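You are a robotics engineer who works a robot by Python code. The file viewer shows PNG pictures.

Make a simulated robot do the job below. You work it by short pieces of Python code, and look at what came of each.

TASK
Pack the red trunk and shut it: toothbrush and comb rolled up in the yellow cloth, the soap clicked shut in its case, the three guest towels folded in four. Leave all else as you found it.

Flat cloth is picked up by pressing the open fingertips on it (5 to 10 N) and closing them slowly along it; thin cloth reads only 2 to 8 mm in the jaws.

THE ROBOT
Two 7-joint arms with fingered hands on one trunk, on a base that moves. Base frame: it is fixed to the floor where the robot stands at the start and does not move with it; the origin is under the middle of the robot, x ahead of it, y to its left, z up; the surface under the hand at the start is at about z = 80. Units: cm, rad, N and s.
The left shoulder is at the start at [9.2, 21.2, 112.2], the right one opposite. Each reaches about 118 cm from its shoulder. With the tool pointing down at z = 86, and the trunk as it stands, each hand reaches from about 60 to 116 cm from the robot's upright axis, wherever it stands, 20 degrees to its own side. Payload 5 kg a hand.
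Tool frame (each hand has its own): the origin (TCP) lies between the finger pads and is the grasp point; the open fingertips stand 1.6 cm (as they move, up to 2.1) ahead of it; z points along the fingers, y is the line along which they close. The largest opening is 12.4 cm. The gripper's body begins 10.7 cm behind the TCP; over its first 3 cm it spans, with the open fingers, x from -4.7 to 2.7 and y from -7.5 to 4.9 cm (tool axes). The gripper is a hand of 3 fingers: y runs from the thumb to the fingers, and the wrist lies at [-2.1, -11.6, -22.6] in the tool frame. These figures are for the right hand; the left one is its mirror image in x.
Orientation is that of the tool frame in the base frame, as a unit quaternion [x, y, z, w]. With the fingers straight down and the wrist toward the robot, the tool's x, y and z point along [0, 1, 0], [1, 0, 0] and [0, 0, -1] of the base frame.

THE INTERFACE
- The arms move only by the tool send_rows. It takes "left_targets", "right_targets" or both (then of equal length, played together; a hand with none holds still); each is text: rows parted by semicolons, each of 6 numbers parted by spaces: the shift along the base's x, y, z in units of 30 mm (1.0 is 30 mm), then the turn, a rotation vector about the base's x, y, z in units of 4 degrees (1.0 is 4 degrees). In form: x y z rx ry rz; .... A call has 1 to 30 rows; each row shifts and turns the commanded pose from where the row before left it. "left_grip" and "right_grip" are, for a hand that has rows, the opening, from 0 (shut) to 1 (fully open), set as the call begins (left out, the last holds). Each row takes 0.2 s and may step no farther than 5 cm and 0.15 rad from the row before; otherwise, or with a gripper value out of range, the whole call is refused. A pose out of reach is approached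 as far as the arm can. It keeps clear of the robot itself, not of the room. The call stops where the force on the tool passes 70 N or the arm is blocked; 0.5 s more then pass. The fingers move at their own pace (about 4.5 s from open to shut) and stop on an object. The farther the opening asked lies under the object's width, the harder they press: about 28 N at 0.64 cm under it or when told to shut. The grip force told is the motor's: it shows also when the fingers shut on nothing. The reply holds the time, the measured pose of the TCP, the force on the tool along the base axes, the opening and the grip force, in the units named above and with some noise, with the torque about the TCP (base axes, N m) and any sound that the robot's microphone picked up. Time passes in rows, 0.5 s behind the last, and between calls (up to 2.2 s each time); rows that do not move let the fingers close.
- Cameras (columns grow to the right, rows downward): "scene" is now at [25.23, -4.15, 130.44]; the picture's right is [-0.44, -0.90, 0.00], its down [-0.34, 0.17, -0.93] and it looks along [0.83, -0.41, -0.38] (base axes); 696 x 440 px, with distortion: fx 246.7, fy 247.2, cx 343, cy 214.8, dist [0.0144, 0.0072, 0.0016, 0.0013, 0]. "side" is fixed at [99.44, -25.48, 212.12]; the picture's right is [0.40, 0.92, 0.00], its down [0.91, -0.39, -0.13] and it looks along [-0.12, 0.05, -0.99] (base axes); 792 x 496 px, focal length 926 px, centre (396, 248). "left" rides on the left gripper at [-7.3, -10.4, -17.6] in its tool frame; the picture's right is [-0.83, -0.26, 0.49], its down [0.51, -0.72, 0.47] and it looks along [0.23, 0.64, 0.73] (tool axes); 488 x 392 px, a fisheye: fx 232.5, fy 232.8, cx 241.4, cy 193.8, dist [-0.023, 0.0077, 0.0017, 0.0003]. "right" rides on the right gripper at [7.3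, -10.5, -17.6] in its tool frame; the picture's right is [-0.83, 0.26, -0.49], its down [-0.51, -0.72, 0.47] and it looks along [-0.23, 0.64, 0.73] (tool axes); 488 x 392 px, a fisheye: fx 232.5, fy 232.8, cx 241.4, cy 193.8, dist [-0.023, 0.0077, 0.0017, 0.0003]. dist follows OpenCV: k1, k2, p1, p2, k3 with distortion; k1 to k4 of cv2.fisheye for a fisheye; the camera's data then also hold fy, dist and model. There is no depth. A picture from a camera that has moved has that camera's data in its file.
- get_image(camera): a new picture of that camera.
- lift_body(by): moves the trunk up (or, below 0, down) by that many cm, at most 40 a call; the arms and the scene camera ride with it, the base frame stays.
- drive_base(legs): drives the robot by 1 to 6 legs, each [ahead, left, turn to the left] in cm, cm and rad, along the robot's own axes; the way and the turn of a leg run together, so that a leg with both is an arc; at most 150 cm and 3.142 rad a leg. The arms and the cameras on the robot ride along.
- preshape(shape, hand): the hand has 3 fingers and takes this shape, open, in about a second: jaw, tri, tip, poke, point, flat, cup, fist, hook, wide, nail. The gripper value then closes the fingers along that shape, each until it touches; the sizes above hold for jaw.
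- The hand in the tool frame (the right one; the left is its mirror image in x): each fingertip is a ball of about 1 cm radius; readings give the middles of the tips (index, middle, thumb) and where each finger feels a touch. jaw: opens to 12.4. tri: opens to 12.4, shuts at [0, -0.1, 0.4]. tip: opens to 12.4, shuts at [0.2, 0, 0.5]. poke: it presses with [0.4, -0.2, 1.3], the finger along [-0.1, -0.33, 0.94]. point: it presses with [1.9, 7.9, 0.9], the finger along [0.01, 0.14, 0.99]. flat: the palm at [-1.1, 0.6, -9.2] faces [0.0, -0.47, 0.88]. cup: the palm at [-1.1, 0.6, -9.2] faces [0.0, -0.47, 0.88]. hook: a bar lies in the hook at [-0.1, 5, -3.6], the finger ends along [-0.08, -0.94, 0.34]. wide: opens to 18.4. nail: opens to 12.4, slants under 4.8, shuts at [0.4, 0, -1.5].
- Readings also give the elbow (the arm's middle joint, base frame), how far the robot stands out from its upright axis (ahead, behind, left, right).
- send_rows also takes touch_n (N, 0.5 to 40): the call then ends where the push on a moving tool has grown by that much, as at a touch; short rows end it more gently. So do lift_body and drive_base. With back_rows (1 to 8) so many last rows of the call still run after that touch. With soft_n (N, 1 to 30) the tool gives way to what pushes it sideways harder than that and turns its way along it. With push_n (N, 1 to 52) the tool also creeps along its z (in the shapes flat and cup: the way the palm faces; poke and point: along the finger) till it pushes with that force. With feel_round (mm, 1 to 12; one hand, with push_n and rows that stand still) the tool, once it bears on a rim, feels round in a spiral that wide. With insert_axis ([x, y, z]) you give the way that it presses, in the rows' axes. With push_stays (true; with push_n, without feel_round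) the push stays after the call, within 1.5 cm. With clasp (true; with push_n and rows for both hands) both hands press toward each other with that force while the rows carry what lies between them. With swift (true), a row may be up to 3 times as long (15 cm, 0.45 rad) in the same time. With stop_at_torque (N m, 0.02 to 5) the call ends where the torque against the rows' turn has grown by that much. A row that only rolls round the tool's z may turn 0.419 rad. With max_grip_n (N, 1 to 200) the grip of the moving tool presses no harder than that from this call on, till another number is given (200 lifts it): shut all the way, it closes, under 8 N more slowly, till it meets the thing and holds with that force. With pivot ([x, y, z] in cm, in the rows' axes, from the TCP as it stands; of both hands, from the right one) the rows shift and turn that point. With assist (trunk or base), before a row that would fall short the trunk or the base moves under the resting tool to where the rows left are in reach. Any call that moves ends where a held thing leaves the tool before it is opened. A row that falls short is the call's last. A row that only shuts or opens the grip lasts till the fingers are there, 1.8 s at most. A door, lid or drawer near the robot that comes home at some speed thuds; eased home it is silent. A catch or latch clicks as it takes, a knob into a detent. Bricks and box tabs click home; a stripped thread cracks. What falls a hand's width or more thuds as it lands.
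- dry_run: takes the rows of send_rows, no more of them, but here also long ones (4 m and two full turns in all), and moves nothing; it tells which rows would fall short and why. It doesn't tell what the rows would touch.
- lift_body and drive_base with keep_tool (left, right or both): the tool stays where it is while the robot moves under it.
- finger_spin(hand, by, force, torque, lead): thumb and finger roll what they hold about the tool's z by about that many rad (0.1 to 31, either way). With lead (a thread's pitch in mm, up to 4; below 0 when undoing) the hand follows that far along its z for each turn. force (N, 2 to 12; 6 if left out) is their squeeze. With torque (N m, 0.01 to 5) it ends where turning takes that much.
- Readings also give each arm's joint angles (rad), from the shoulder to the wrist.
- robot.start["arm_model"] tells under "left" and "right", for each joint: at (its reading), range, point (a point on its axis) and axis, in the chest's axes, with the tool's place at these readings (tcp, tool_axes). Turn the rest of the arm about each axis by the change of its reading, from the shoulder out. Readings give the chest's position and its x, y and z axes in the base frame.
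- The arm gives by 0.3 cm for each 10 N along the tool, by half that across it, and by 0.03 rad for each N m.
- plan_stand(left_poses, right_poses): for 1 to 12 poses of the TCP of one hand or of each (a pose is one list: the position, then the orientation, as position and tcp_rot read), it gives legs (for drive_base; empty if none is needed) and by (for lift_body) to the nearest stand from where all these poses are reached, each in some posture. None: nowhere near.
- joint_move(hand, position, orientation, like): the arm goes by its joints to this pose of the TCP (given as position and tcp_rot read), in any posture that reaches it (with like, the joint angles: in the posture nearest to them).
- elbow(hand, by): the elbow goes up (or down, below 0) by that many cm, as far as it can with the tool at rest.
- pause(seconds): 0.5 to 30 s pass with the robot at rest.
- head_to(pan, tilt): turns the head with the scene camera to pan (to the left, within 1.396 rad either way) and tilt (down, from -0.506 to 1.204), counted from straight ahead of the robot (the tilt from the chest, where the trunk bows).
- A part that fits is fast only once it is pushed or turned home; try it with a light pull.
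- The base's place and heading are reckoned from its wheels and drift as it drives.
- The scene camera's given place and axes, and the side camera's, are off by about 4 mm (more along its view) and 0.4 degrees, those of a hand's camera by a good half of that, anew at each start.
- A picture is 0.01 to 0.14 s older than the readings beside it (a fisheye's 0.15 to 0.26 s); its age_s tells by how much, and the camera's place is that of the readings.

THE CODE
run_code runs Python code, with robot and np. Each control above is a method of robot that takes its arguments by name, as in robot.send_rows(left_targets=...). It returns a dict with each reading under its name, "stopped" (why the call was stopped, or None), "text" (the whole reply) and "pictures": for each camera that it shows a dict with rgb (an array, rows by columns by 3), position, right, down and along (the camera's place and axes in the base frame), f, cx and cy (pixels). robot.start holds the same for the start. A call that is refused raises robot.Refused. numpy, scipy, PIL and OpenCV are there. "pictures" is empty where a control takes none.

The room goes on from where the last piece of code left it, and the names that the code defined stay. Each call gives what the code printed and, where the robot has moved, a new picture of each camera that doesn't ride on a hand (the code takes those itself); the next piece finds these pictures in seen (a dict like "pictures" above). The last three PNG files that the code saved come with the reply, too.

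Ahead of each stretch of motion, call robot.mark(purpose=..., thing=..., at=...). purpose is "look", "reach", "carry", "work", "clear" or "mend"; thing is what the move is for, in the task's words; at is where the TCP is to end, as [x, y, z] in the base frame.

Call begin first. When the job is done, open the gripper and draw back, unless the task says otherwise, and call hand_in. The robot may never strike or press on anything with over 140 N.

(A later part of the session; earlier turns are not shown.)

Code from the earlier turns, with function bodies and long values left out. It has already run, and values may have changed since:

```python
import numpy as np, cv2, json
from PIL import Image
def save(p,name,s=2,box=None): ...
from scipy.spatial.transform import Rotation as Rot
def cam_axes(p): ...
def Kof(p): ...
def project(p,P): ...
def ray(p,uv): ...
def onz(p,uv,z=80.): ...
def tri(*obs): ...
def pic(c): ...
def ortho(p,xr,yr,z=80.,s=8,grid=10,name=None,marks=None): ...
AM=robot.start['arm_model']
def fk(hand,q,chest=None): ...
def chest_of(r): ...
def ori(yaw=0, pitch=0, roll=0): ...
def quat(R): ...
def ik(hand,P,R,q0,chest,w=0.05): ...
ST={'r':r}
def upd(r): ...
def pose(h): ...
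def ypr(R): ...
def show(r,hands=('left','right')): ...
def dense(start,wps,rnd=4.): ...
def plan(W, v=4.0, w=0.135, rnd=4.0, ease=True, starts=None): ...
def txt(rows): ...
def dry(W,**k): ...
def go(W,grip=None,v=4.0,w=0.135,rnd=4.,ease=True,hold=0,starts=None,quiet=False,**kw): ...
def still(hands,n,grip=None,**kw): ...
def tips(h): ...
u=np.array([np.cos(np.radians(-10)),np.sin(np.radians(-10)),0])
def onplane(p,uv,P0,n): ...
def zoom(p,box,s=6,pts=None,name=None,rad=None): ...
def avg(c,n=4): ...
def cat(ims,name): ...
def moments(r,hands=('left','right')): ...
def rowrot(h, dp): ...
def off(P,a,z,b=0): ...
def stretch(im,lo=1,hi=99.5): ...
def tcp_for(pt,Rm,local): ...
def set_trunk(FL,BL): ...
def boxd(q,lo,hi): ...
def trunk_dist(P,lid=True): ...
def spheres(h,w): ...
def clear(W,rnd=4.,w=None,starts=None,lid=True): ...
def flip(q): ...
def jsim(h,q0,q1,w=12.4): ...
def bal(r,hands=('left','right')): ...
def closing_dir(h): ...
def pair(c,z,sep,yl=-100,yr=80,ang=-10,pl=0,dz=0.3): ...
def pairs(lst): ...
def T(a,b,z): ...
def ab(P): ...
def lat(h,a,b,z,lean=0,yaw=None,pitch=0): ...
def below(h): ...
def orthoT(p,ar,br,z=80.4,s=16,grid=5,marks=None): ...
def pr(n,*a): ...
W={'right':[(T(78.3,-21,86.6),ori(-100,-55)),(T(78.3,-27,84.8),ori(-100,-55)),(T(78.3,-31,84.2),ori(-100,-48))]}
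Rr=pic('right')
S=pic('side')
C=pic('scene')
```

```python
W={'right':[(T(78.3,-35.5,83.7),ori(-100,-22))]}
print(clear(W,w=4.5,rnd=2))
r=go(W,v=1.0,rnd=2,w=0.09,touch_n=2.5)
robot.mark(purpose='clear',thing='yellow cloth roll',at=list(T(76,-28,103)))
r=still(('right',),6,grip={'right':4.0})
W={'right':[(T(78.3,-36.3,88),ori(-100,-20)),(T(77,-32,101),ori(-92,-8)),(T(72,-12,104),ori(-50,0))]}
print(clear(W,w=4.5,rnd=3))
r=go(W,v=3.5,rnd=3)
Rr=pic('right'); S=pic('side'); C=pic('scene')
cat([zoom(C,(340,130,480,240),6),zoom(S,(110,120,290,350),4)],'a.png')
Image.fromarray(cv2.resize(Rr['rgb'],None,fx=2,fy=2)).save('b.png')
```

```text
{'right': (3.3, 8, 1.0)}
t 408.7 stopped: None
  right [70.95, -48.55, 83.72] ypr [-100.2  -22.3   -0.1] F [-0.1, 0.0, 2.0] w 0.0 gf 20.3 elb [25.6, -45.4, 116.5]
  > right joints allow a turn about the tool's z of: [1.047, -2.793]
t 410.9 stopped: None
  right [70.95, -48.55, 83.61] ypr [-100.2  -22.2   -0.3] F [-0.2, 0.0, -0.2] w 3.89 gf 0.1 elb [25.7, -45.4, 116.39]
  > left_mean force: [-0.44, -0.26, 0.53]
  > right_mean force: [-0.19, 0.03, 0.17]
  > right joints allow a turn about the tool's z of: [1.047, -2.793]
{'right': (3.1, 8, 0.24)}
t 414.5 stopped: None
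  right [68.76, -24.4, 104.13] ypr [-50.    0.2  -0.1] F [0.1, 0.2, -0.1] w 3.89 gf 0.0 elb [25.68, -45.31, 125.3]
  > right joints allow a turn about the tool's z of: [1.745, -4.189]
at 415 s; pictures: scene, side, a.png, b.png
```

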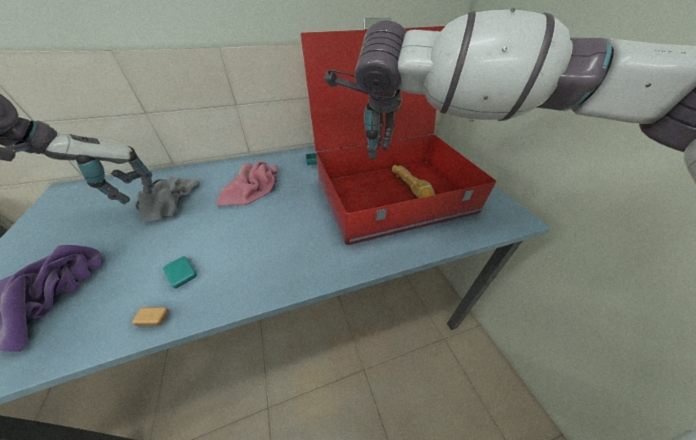

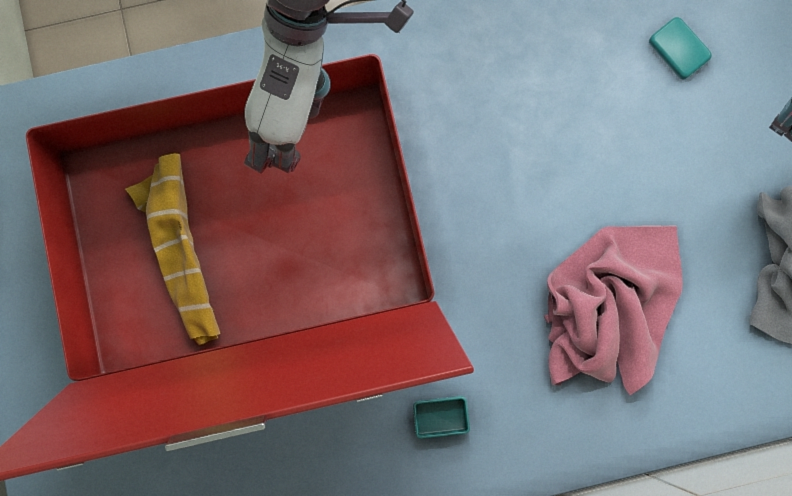

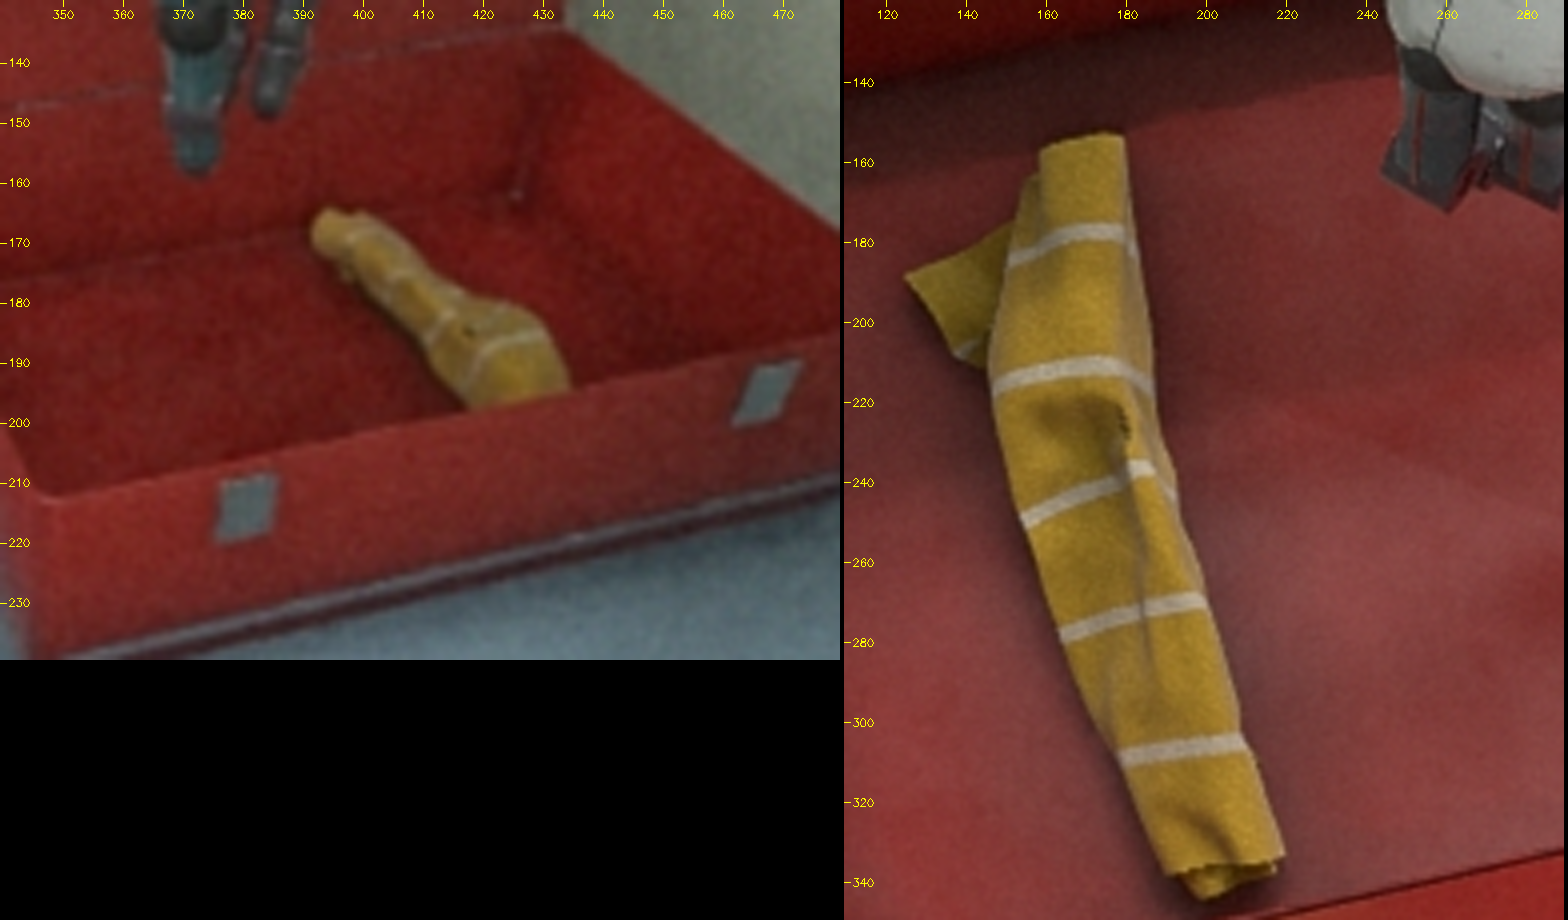

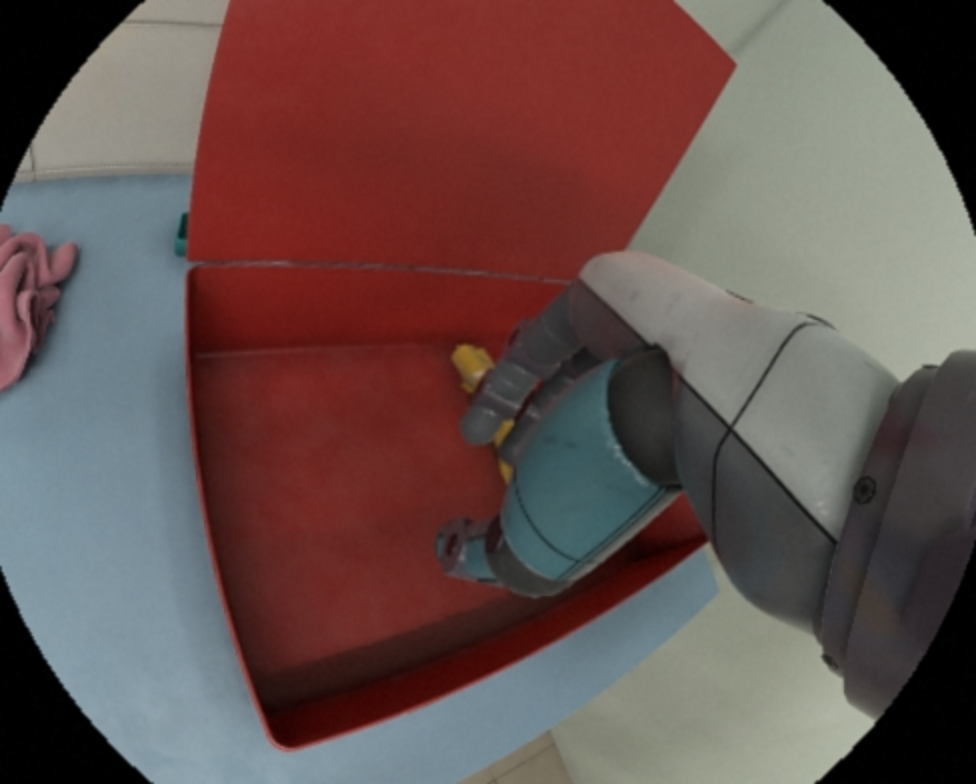

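```python
S=avg('side',6); C=avg('scene',6); L=avg('left',4)
cat([zoom(S,(140,195,215,270),10),zoom(C,(385,155,440,205),14)],'a.png')
cat([zoom(S,(400,380,485,455),8),zoom(S,(635,5,725,90),8)],'b.png')
cat([zoom(L,(350,180,488,300),6),zoom(C,(120,245,210,335),8)],'c.png')
```

```text
at 415 s; pictures: a.png, b.png, c.png
```

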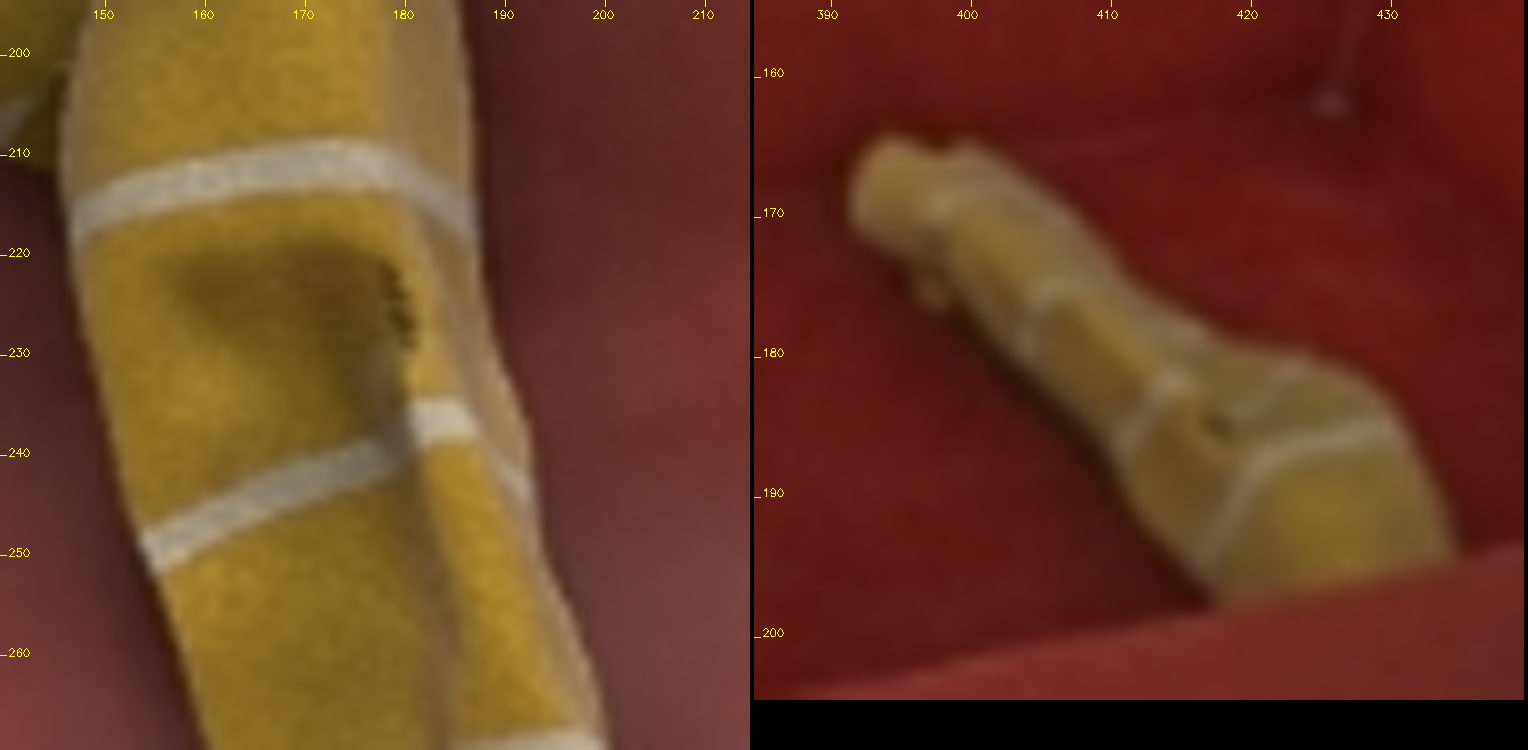

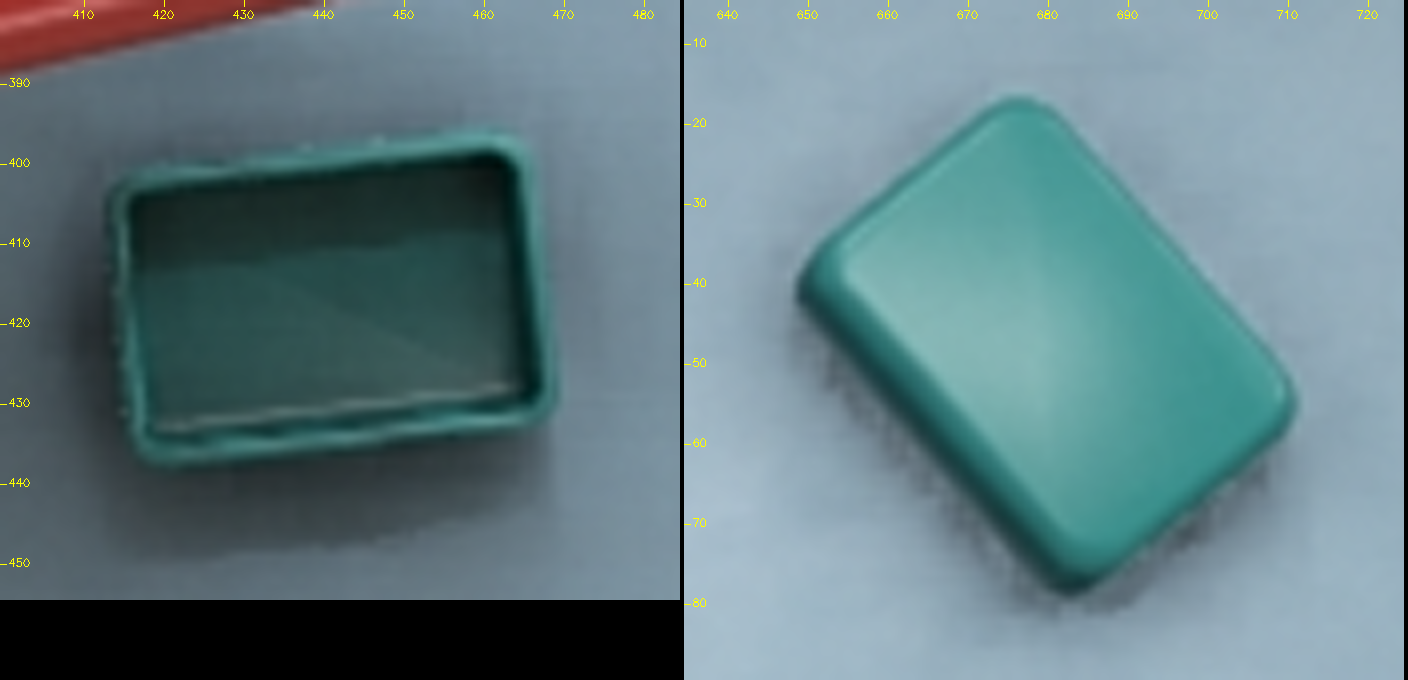

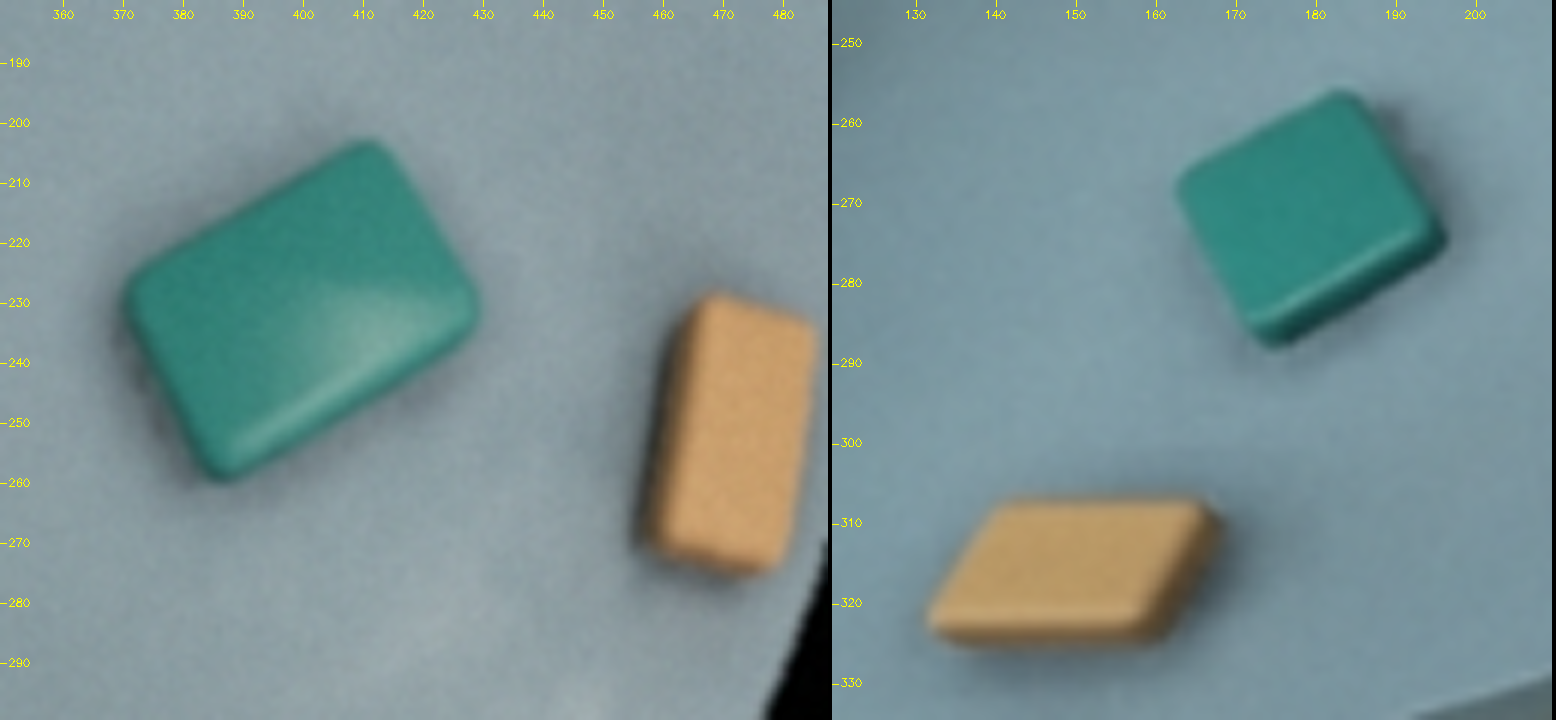

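```python
from scipy.optimize import least_squares
from scipy.spatial import ConvexHull
def boxpts(x,y,yaw,Ln,Wd,H,z0=80.,r=0.5,rt=0.3):
    P=[]
    for sx in (-1,1):
        for sy in (-1,1):
            for t in np.linspace(0,np.pi/2,5):
                for dr,z in ((rt,z0),(0,z0+rt),(0,z0+H-rt),(rt*.3,z0+H-rt*.3),(rt,z0+H)):
                    P.append([sx*(Ln/2-r+(r-dr)*np.cos(t)),sy*(Wd/2-r+(r-dr)*np.sin(t)),z])
    P=np.array(P); c,s=np.cos(np.radians(yaw)),np.sin(np.radians(yaw))
    return np.c_[x+P[:,0]*c-P[:,1]*s,y+P[:,0]*s+P[:,1]*c,P[:,2]]
def contour(p,box,kind,s=6,thr=None):
    x0,y0,x1,y1=box; im=cv2.resize(np.ascontiguousarray(p['rgb'][y0:y1,x0:x1]).astype(np.float32),None,fx=s,fy=s,interpolation=cv2.INTER_CUBIC)
    im=cv2.GaussianBlur(im,(0,0),s*0.4); R_,G_,B_=im[...,0],im[...,1],im[...,2]
    f=(G_-R_)/(G_+R_+8) if kind=='teal' else (R_-B_)/(R_+B_+8)
    bg=np.median(np.r_[f[0],f[-1],f[:,0],f[:,-1]]); 
    th=bg+(0.07 if kind=='teal' else 0.17) if thr is None else thr
    m=(f>th).astype(np.uint8); cs,_=cv2.findContours(m,cv2.RETR_EXTERNAL,cv2.CHAIN_APPROX_NONE); c=max(cs,key=cv2.contourArea)[:,0,:].astype(float)
    return ((c+0.5)/s-0.5+[x0,y0])[::4]
def hulld(q,pts):
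    h=ConvexHull(q); return (pts@h.equations[:,:2].T+h.equations[:,2]).max(1)
def fitbox(obs,x0,fix={},z0=80.,r=0.5,sep=True,rt=0.3):
    names=['x','y','yaw','L','W','H']; free=[i for i,n in enumerate(names) if n not in fix]
    base=np.array([fix.get(n,v) for n,v in zip(names,x0)],float)
    def unpack(v):
        a=base.copy(); a[free]=v[:len(free)]; return a,np.r_[0,0,v[len(free):]].reshape(-1,2) if sep else np.zeros((len(obs),2))
    def res(v):
        a,o=unpack(v); out=[]
        for (p,c),d in zip(obs,o):
            b=a.copy(); b[:2]+=d; P=boxpts(*b,z0=z0,r=r,rt=rt); sc=np.linalg.norm(P.mean(0)-p['position'])/p['f']
            out.append(hulld(project(p,P),c)*sc/np.sqrt(len(c))*10)
        return np.concatenate(out)
    s=least_squares(res,np.r_[base[free],np.zeros(2*(len(obs)-1) if sep else 0)],loss='soft_l1',f_scale=0.05)
    a,o=unpack(s.x); print(dict(zip(names,np.round(a,2).tolist())),'offs',np.round(o,2).tolist(),'cost %.3f'%s.cost); return a,o
lid=fitbox([(L,contour(L,(360,192,440,270),'teal')),(S,contour(S,(640,8,720,88),'teal')),(C,contour(C,(155,248,204,296),'teal'))],[73,32,16,8.3,6,1.5],r=0.7)
soap=fitbox([(L,contour(L,(448,220,488,282),'or')),(C,contour(C,(124,298,176,334),'or'))],[63,38.7,60,6.3,3.7,2])
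base=fitbox([(S,contour(S,(404,388,478,446),'teal'))],[108,-22.5,76,7.5,5.5,2.5],fix={'H':2.5})
```

```text
{'x': 72.57, 'y': 31.9, 'yaw': 15.69, 'L': 8.16, 'W': 5.75, 'H': 1.76} offs [[0.0, 0.0], [0.54, -0.46], [0.31, 0.3]] cost 0.633
{'x': 62.21, 'y': 37.81, 'yaw': 61.42, 'L': 5.82, 'W': 3.59, 'H': 2.01} offs [[0.0, 0.0], [0.42, 0.44]] cost 0.132
{'x': 108.11, 'y': -22.45, 'yaw': 72.83, 'L': 7.59, 'W': 5.26, 'H': 2.5} offs [[0.0, 0.0]] cost 0.097
at 415 s; pictures: none, as the robot has not moved
```

```python
r=ST['r']; print(r['robot x, y, heading'],r['stands out'],r['chest position'],r['trunk travel left (down, up)'],r['left_joint angles'],r['right_joint angles'])
PB=np.array([108.1,-22.45,81.9])
for pit in (0,15,25):
    print(pit,robot.plan_stand(left_poses=[list(PB)+list(quat(ori(-107,pit)))])['text'])
```

```text
[-2.84, 18.01, -0.15] [94.0, 27.0, 60.0, 67.0] [3.26, 17.26, 121.79] [-40.1, 16.2] [1.676, 0.724, -0.848, 1.201, 1.562, -1.374, -0.754] [2.248, 0.974, -1.651, 1.901, 1.025, -1.639, 1.621]
0 legs: [[45.0, -7.5, 0.0]]
by: 0.0
15 legs: [[45.0, -7.5, 0.0]]
by: 0.0
25 legs: [[45.0, -7.5, 0.0]]
by: 0.0
at 415 s; pictures: scene, side
```

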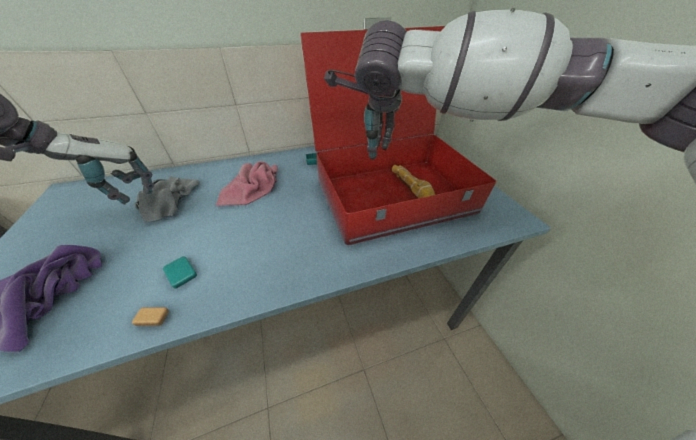

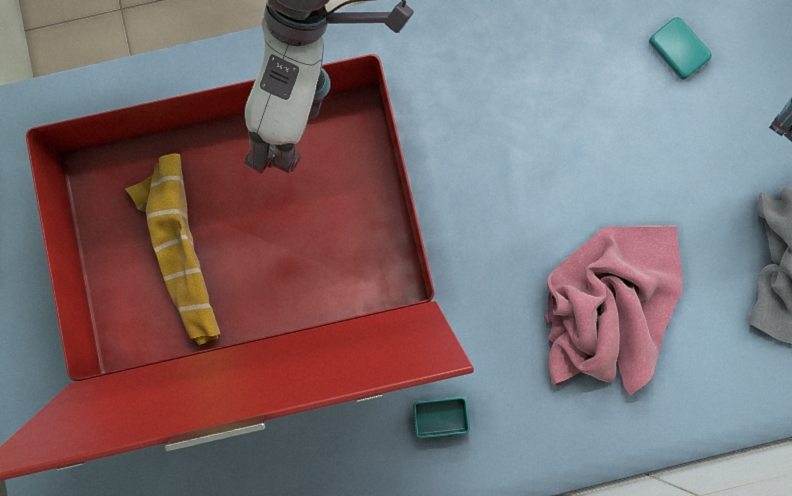

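```python
CH=chest_of(ST['r']); print(CH); print(np.array(AM['left']['range']).round(2).tolist())
def chest_at(da=0,db=0,dz=0,dyaw=0):
    b=np.r_[ST['r']['robot x, y, heading'][:2],0]; Rz=Rot.from_euler('z',dyaw).as_matrix(); cp,cR=chest_of(ST['r'])
    return b+Rz@(cp-b)+T(da,db,dz),Rz@cR
def Q(h): return np.array(ST['r'][h+'_joint angles'])
def armclear(h,q,ch):
    p,Tm,pts,_=fk(h,q,ch); out=[]
    for i,j,rad in ((1,3,6.5),(3,5,7)):
        X=pts[i]+np.linspace(0,1,12)[:,None]*(pts[j]-pts[i]); d=trunk_dist(X)-rad; on=X@u>41; 
        out.append(round(min(d.min(),(X[on,2]-80-rad).min() if on.any() else 99),1))
    return out,pts[3].round(0)
for da in (14,18,22,26):
  for dz in (0,-9):
    ch=chest_at(da,0,dz)
    q,e=ik('left',PB,ori(-107,0),Q('left'),ch); print(da,dz,round(e,2),q.round(2),armclear('left',q,ch))
print('near reach')
for dz in (0,8,16):
  for a in (35,40,45,50,55):
    ch=chest_at(0,0,dz); q,e=ik('left',T(a,33,82),ori(-100,0),Q('left'),ch); q2,e2=ik('left',T(a,33,100),ori(-100,0),Q('left'),ch); print(dz,a,round(e,2),round(e2,2),q.round(2),armclear('left',q,ch))
```

```text
(array([  3.26,  17.26, 121.79]), array([[ 0.861,  0.144,  0.487],
       [-0.126,  0.99 , -0.071],
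       [-0.493,  0.   ,  0.87 ]]))
[[-1.15, 2.97], [-0.4, 2.57], [-2.57, 2.57], [0.03, 2.51], [-2.86, 2.86], [-2.01, 2.01], [-3.0, 3.0]]
14 0 9.5 [ 1.87 -0.27 -1.11  0.16  1.67 -1.12 -1.47] ([np.float64(24.9), np.float64(5.1)], array([ 64.,  14., 113.]))
14 -9 8.65 [ 1.99 -0.26 -1.35  0.16  1.94 -1.19 -1.42] ([np.float64(21.6), np.float64(5.3)], array([ 64.,  13., 108.]))
18 0 6.58 [ 1.89 -0.27 -1.36  0.16  1.93 -1.15 -1.46] ([np.float64(24.6), np.float64(5.4)], array([ 67.,  12., 113.]))
18 -9 5.72 [ 1.99 -0.27 -1.46  0.16  2.06 -1.23 -1.41] ([np.float64(21.6), np.float64(5.5)], array([ 68.,  12., 108.]))
22 0 3.69 [ 1.89 -0.28 -1.46  0.16  2.03 -1.19 -1.45] ([np.float64(24.2), np.float64(5.7)], array([ 71.,  11., 113.]))
22 -9 2.82 [ 2.   -0.28 -1.57  0.16  2.16 -1.28 -1.39] ([np.float64(21.4), np.float64(5.8)], array([ 72.,  11., 108.]))
26 0 0.82 [ 1.88 -0.29 -1.31  0.16  1.87 -1.25 -1.42] ([np.float64(23.7), np.float64(6.0)], array([ 75.,  10., 112.]))
26 -9 0.0 [ 1.93 -0.28 -0.98  0.24  1.55 -1.38 -1.31] ([np.float64(20.3), np.float64(6.5)], array([ 76.,  11., 107.]))
near reach
0 35 0.0 0.0 [ 1.19  1.19 -1.04  2.41  1.46 -1.01 -0.56] ([np.float64(69.5), np.float64(44.5)], array([ 28.,  79., 106.]))
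0 40 0.0 0.0 [ 1.22  1.12 -1.01  2.3   1.51 -1.07 -0.62] ([np.float64(69.5), np.float64(17.5)], array([ 31.,  77., 104.]))
0 45 0.0 0.0 [ 1.25  1.04 -0.98  2.18  1.54 -1.13 -0.67] ([np.float64(69.5), np.float64(17.1)], array([ 33.,  75., 102.]))
0 50 0.0 0.0 [ 1.29  0.97 -0.96  2.06  1.57 -1.18 -0.73] ([np.float64(69.3), np.float64(16.2)], array([ 35.,  72., 101.]))
0 55 0.0 0.0 [ 1.33  0.89 -0.95  1.93  1.59 -1.23 -0.79] ([np.float64(68.5), np.float64(15.5)], array([ 38.,  69., 100.]))
8 35 0.0 0.0 [ 1.08  1.15 -1.1   2.31  1.35 -0.93 -0.64] ([np.float64(72.9), np.float64(44.5)], array([ 27.,  78., 111.]))
8 40 0.0 0.0 [ 1.12  1.08 -1.07  2.21  1.42 -0.98 -0.7 ] ([np.float64(72.9), np.float64(17.5)], array([ 30.,  76., 109.]))
8 45 0.0 0.0 [ 1.16  1.01 -1.04  2.1   1.47 -1.04 -0.76] ([np.float64(72.7), np.float64(17.5)], array([ 32.,  74., 108.]))
8 50 0.0 0.0 [ 1.2   0.94 -1.01  1.98  1.5  -1.1  -0.82] ([np.float64(72.0), np.float64(17.5)], array([ 34.,  71., 106.]))
8 55 0.0 0.0 [ 1.24  0.86 -1.    1.85  1.53 -1.15 -0.88] ([np.float64(70.9), np.float64(17.5)], array([ 36.,  69., 105.]))
16 35 0.0 0.0 [ 0.99  1.09 -1.15  2.19  1.28 -0.85 -0.73] ([np.float64(76.8), np.float64(44.5)], array([ 27.,  77., 115.]))
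16 40 0.0 0.0 [ 1.04  1.03 -1.11  2.09  1.36 -0.91 -0.79] ([np.float64(76.6), np.float64(17.5)], array([ 29.,  75., 114.]))
16 45 0.0 0.0 [ 1.08  0.96 -1.08  1.99  1.42 -0.96 -0.85] ([np.float64(75.9), np.float64(17.5)], array([ 31.,  72., 112.]))
16 50 0.0 0.0 [ 1.13  0.89 -1.05  1.87  1.46 -1.02 -0.92] ([np.float64(74.8), np.float64(17.5)], array([ 33.,  70., 111.]))
16 55 0.0 0.0 [ 1.17  0.82 -1.03  1.74  1.49 -1.07 -0.98] ([np.float64(73.2), np.float64(17.5)], array([ 35.,  67., 110.]))
at 415 s; pictures: none, as the robot has not moved
```

```python
robot.mark(purpose='reach',thing='soap case',at=[108.1,-22.45,81.9])
r=show(robot.preshape(shape='jaw',hand='left'),('left',))
r=show(robot.drive_base(legs=[[27,-2,0]],keep_tool='right'))
print(r['robot x, y, heading'],r['chest position'])
S=pic('side'); C=pic('scene')
```

```text
t 415.4 stopped: None
  left [89.43, 35.0, 95.98] ypr [-70.    0.2  -0.3] F [-0.5, -0.3, 0.0] w 11.43 gf 0.0 elb [47.4, 62.29, 107.99]
t 420.4 stopped: None
  left [109.76, 30.79, 96.0] ypr [-69.6   0.2  -0.3] F [-0.8, -0.3, 0.1] w 11.57 gf 0.0 elb [67.69, 57.81, 107.9]
  right [68.67, -24.17, 104.18] ypr [-49.8   0.3  -0.2] F [0.2, 0.4, -0.1] w 3.89 gf 0.0 elb [36.41, -54.3, 124.4]
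  > cut short: leg 1
[17.96, 13.5, -0.14] [23.74, 12.69, 121.64]
at 421 s; pictures: scene, side
```

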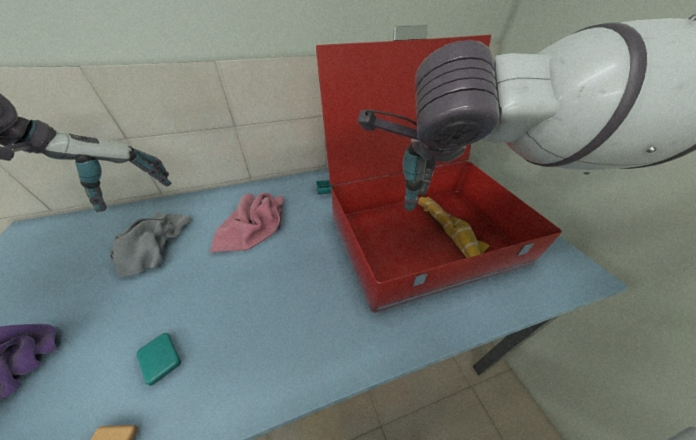

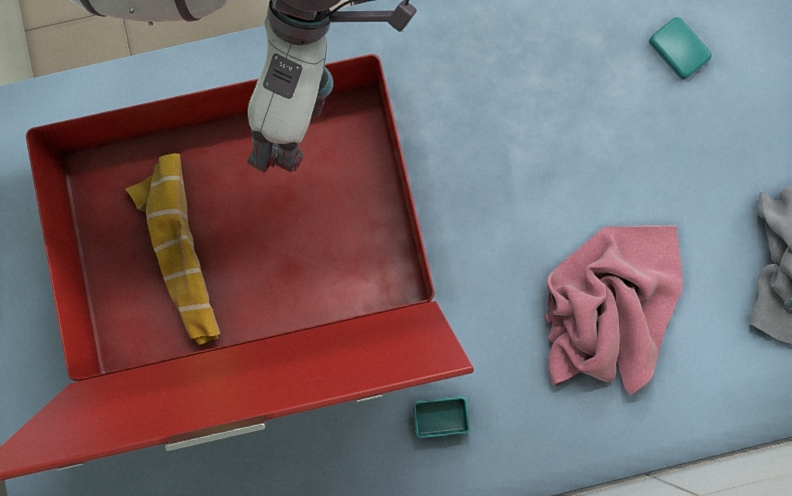

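```python
print(ST['r']['text'])
C=avg('scene',3)
fitbox([(C,contour(C,(128,325,190,393),'teal'))],[73,32,16,8.16,5.75,1.76],fix={'L':8.16,'W':5.75,'H':1.76},r=0.7)
for lean in (0,8,14,20):
  for dz in (0,-9):
    ch=chest_at(0,0,dz)
    q,e=ik('left',PB,ori(-107,0,lean),Q('left'),ch); print(lean,dz,round(e,2),q.round(2),armclear('left',q,ch),clear({'left':[(PB,ori(-107,0,lean))]},w=10,starts={'left':(PB+[0,0,8],ori(-107,0,lean))}))
```

```text
time: 420.4
left_position: [109.76, 30.79, 96.0]
left_tcp_rot: [0.984, 0.177, -0.002, 0.002]
left_wrist_force: [-0.8, -0.3, 0.1]
left_moment: [0.05, -0.12, 0.07]
left_gripper_width: 11.57
left_gripper_force: 0.0
left_shape: jaw
left_fingertips: [[-0.87, 7.14, 0.37], [1.53, 7.21, 0.46], [0.02, -7.24, 0.22]]
left_joint angles: [1.677, 0.724, -0.846, 1.203, 1.562, -1.375, -0.754]
left_elbow: [67.69, 57.81, 107.9]
right_position: [68.67, -24.17, 104.18]
right_tcp_rot: [0.939, 0.344, -0.001, 0.003]
right_wrist_force: [0.2, 0.4, -0.1]
right_moment: [-0.08, 0.02, -0.04]
right_gripper_width: 3.89
right_gripper_force: 0.0
right_shape: jaw
right_fingertips: [[0.86, 3.02, 0.5], [-1.66, 2.92, 0.46], [-0.02, -3.15, 0.24]]
right_joint angles: [2.276, 1.204, -1.606, 2.443, 1.105, -1.841, 1.868]
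right_elbow: [36.41, -54.3, 124.4]
trunk travel left (down, up): [-40.1, 16.2]
robot x, y, heading: [17.96, 13.5, -0.14]
stands out: [96.0, 27.0, 60.0, 72.0]
chest position: [23.74, 12.69, 121.64]
chest axes: [[0.8611, -0.1215, -0.4937], [0.1396, 0.9902, -0.0002], [0.4889, -0.0687, 0.8697]]
head pan, tilt: [-0.349, 0.749]
cut short: leg 1
{'x': 72.66, 'y': 32.21, 'yaw': 16.27, 'L': 8.16, 'W': 5.75, 'H': 1.76} offs [[0.0, 0.0]] cost 0.106
0 0 4.26 [ 1.9  -0.27 -1.46  0.16  2.03 -1.19 -1.46] ([np.float64(23.8), np.float64(5.5)], array([ 70.,  11., 113.])) {'left': (2.8, 9, 1.0)}
0 -9 3.4 [ 2.   -0.28 -1.54  0.15  2.14 -1.28 -1.4 ] ([np.float64(21.0), np.float64(5.7)], array([ 71.,  11., 108.])) {'left': (2.8, 9, 1.0)}
8 0 1.92 [ 1.88 -0.28 -1.36  0.16  1.91 -1.13 -1.52] ([np.float64(23.5), np.float64(5.1)], array([ 70.,  11., 112.])) {'left': (2.8, 9, 1.0)}
8 -9 1.04 [ 1.99 -0.28 -1.42  0.16  2.   -1.22 -1.47] ([np.float64(20.7), np.float64(5.2)], array([ 70.,  11., 108.])) {'left': (2.8, 9, 1.0)}
14 0 0.18 [ 1.87 -0.28 -1.23  0.16  1.77 -1.09 -1.57] ([np.float64(23.3), np.float64(4.8)], array([ 70.,  11., 112.])) {'left': (2.7, 9, 1.0)}
14 -9 0.0 [ 1.89 -0.18 -1.08  0.44  1.56 -1.18 -1.35] ([np.float64(17.9), np.float64(5.4)], array([ 72.,  16., 104.])) {'left': (2.7, 9, 1.0)}
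20 0 0.0 [ 1.78 -0.11 -1.17  0.56  1.56 -0.99 -1.39] ([np.float64(21.0), np.float64(4.8)], array([ 72.,  19., 107.])) {'left': (2.7, 9, 1.0)}
20 -9 0.0 [ 1.87 -0.06 -1.2   0.68  1.59 -1.05 -1.27] ([np.float64(16.1), np.float64(4.8)], array([ 74.,  21., 103.])) {'left': (2.7, 9, 1.0)}
at 423 s; pictures: none, as the robot has not moved
```

```python
robot.mark(purpose='reach',thing='soap case',at=[108.1,-22.45,81.9])
RB=ori(-107.2,0,18)
W={'left':[(T(106,20,96),ori(-95,0,12)),(T(108.3,-2.5,93),RB),(PB+[0,0,5.5]-0.8*u,RB)]}
print(clear(W,w=11)); rr_=dry(W)
```

```text
{'left': (2.5, 11, 1.92)}
16 rows: every row is in reach
left fingertips at the last pose, as now bent (base frame): [[104.6, -29.0, 86.8], [106.8, -29.7, 87.4], [109.5, -15.5, 87.2]]
at 423 s; pictures: scene, side
```

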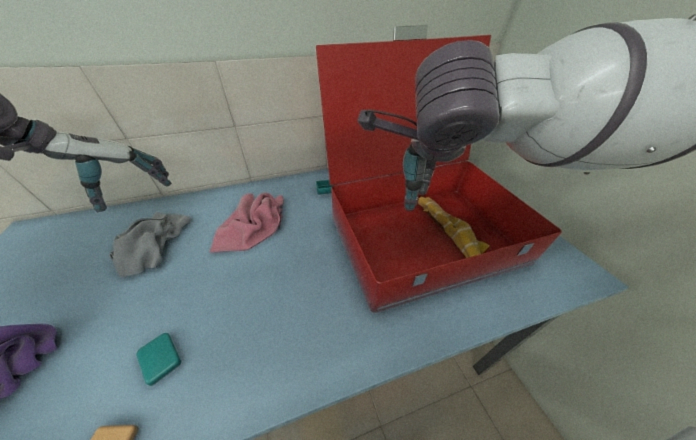

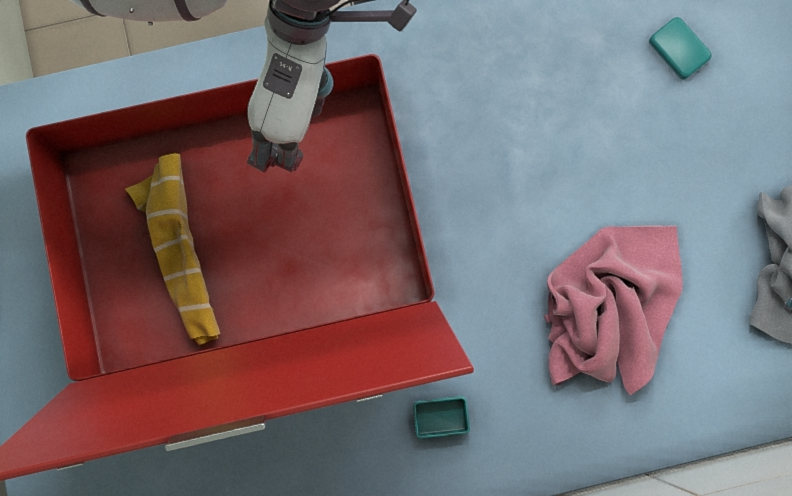

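```python
W={'left':[(T(107,22,93.5),ori(-95,0,12)),(T(109.4,4,90),RB),(PB+[0,0,5.0]-0.8*u,RB)]}
print(clear(W,w=11))
r=go(W,grip={'left':10.3},v=3.5)
L=avg('left',2)
zoom(L,(130,130,360,340),4,name='b.png');
```

```text
{'left': (4.3, 12, 3.0)}
t 429.0 stopped: None
  left [107.36, -22.3, 86.84] ypr [-107.1   -0.    17.9] F [-0.4, -0.3, 0.0] w 10.38 gf 0.1 elb [73.22, 19.9, 109.8]
  > left joints allow a turn about the tool's z of: [0.175, -2.793]
at 429 s; pictures: scene, side, b.png
```

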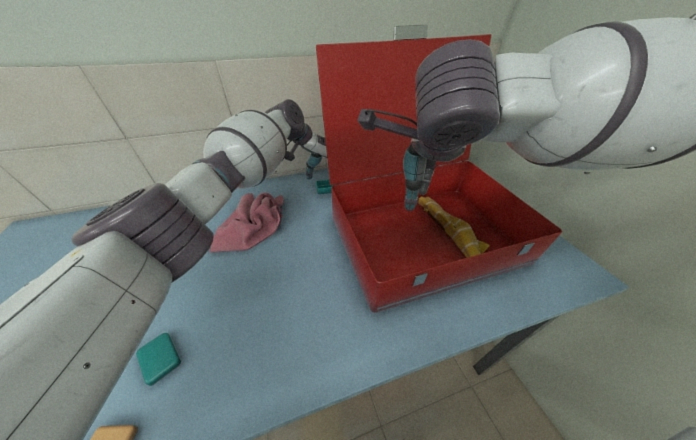

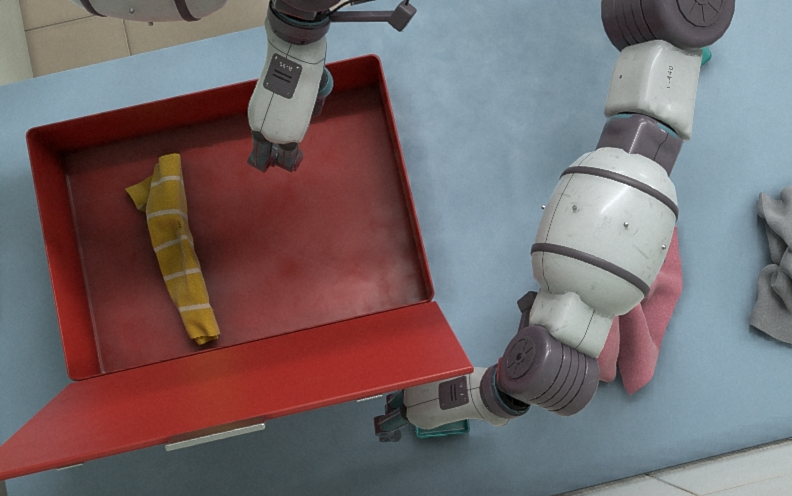

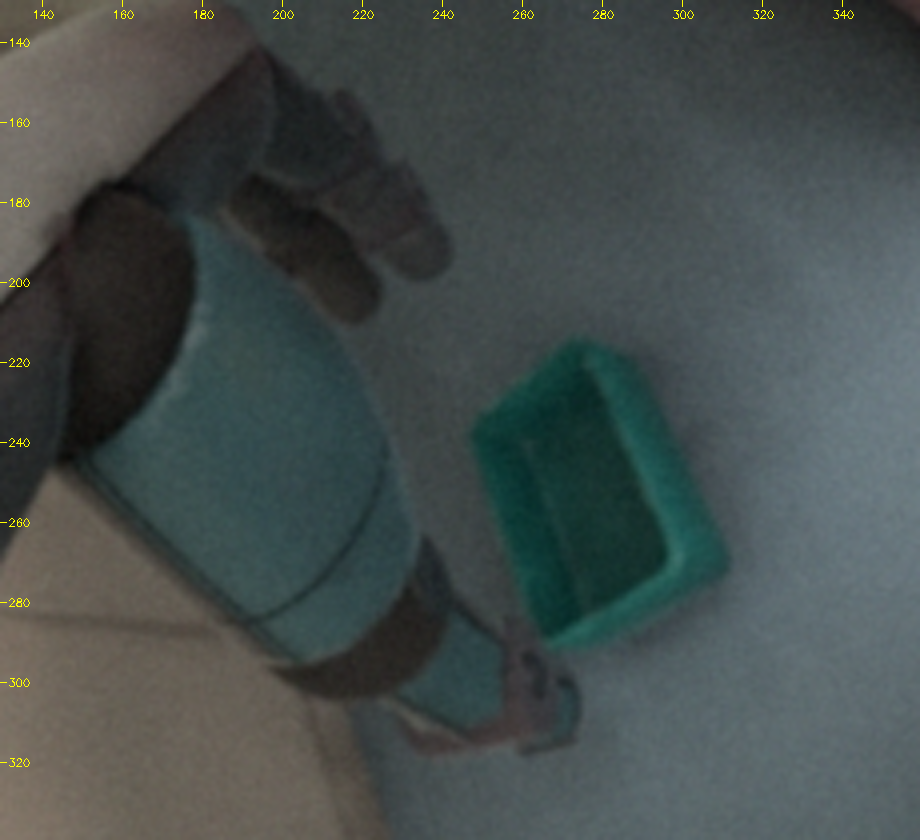

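```python
L=avg('left',4)
c=contour(L,(240,206,320,298),'teal',thr=0.25)
c=c[~((c[:,0]<264)&(c[:,1]>283))]
b1=fitbox([(L,c)],[108,-22.5,73,7.59,5.26,2.5],fix={'L':7.59,'W':5.26})
b2=fitbox([(L,c)],[108,-22.5,73,7.59,5.26,2.5])
im=zoom(L,(230,200,330,310),8,boxpts(*b1[0])[::5])
for q in c: cv2.circle(im,(int((q[0]-230+.5)*8),int((q[1]-200+.5)*8)),1,(255,255,0),-1)
Image.fromarray(im).save('a.png')
```

```text
{'x': 107.81, 'y': -22.16, 'yaw': 74.11, 'L': 7.59, 'W': 5.26, 'H': 2.12} offs [[0.0, 0.0]] cost 0.166
{'x': 107.68, 'y': -21.91, 'yaw': 73.89, 'L': 7.19, 'W': 4.9, 'H': 2.63} offs [[0.0, 0.0]] cost 0.053
at 429 s; pictures: a.png
```

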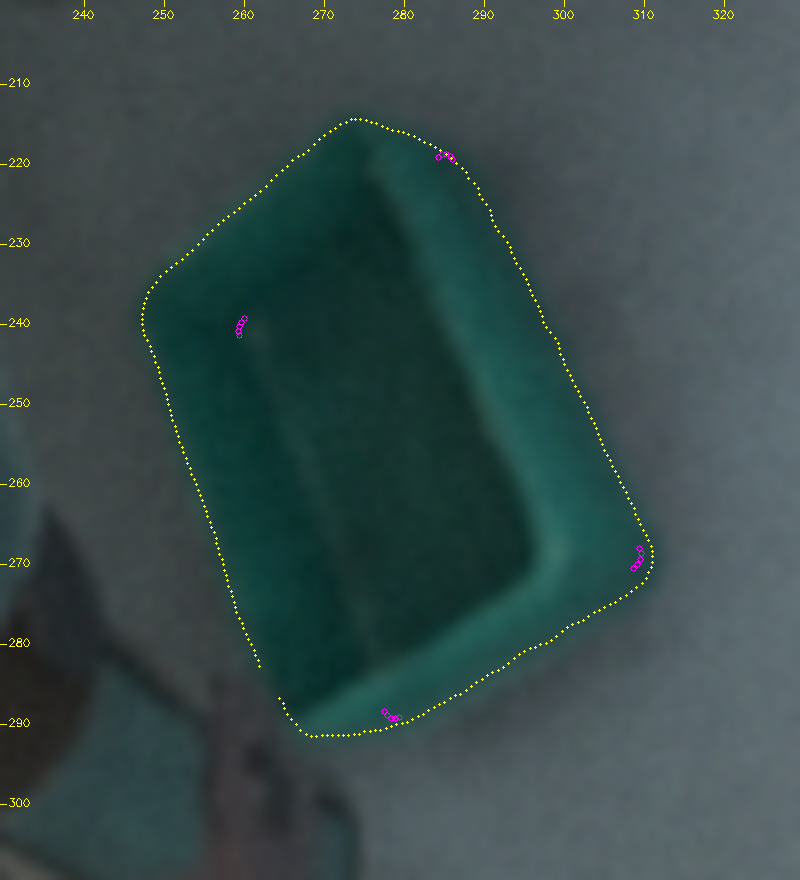

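```python
RB=ori(-106,0,18); PG=np.array([107.55,-22.0,81.8])
r=go({'left':[(PG,RB)]},v=1.4,touch_n=4,quiet=True); show(r,('left',))
r=still(('left',),8,grip={'left':6.3},max_grip_n=10)
L=pic('left'); zoom(L,(130,130,360,340),4,name='b.png');
```

```text
t 431.5 stopped: None
  left [107.5, -22.02, 81.8] ypr [-106.1    0.    17.9] F [-0.4, -0.4, 0.5] w 10.38 gf 0.0 elb [73.0, 19.51, 109.49]
  > left joints allow a turn about the tool's z of: [0.175, -0.524]
t 434.1 stopped: None
  left [107.49, -22.02, 81.8] ypr [-106.1    0.1   17.9] F [-0.4, -0.3, 0.4] w 6.9 gf 10.6 elb [73.0, 19.51, 109.49]
  > left_mean force: [-0.42, -0.29, 0.42]
  > left_touch: [[-0.86, 3.7, 0.51], [1.58, 3.69, 0.51], [0.01, -3.72, 0.38]]
  > right_mean force: [0.22, 0.32, -0.14]
  > left joints allow a turn about the tool's z of: [0.175, -0.524]
at 434 s; pictures: scene, side, b.png
```

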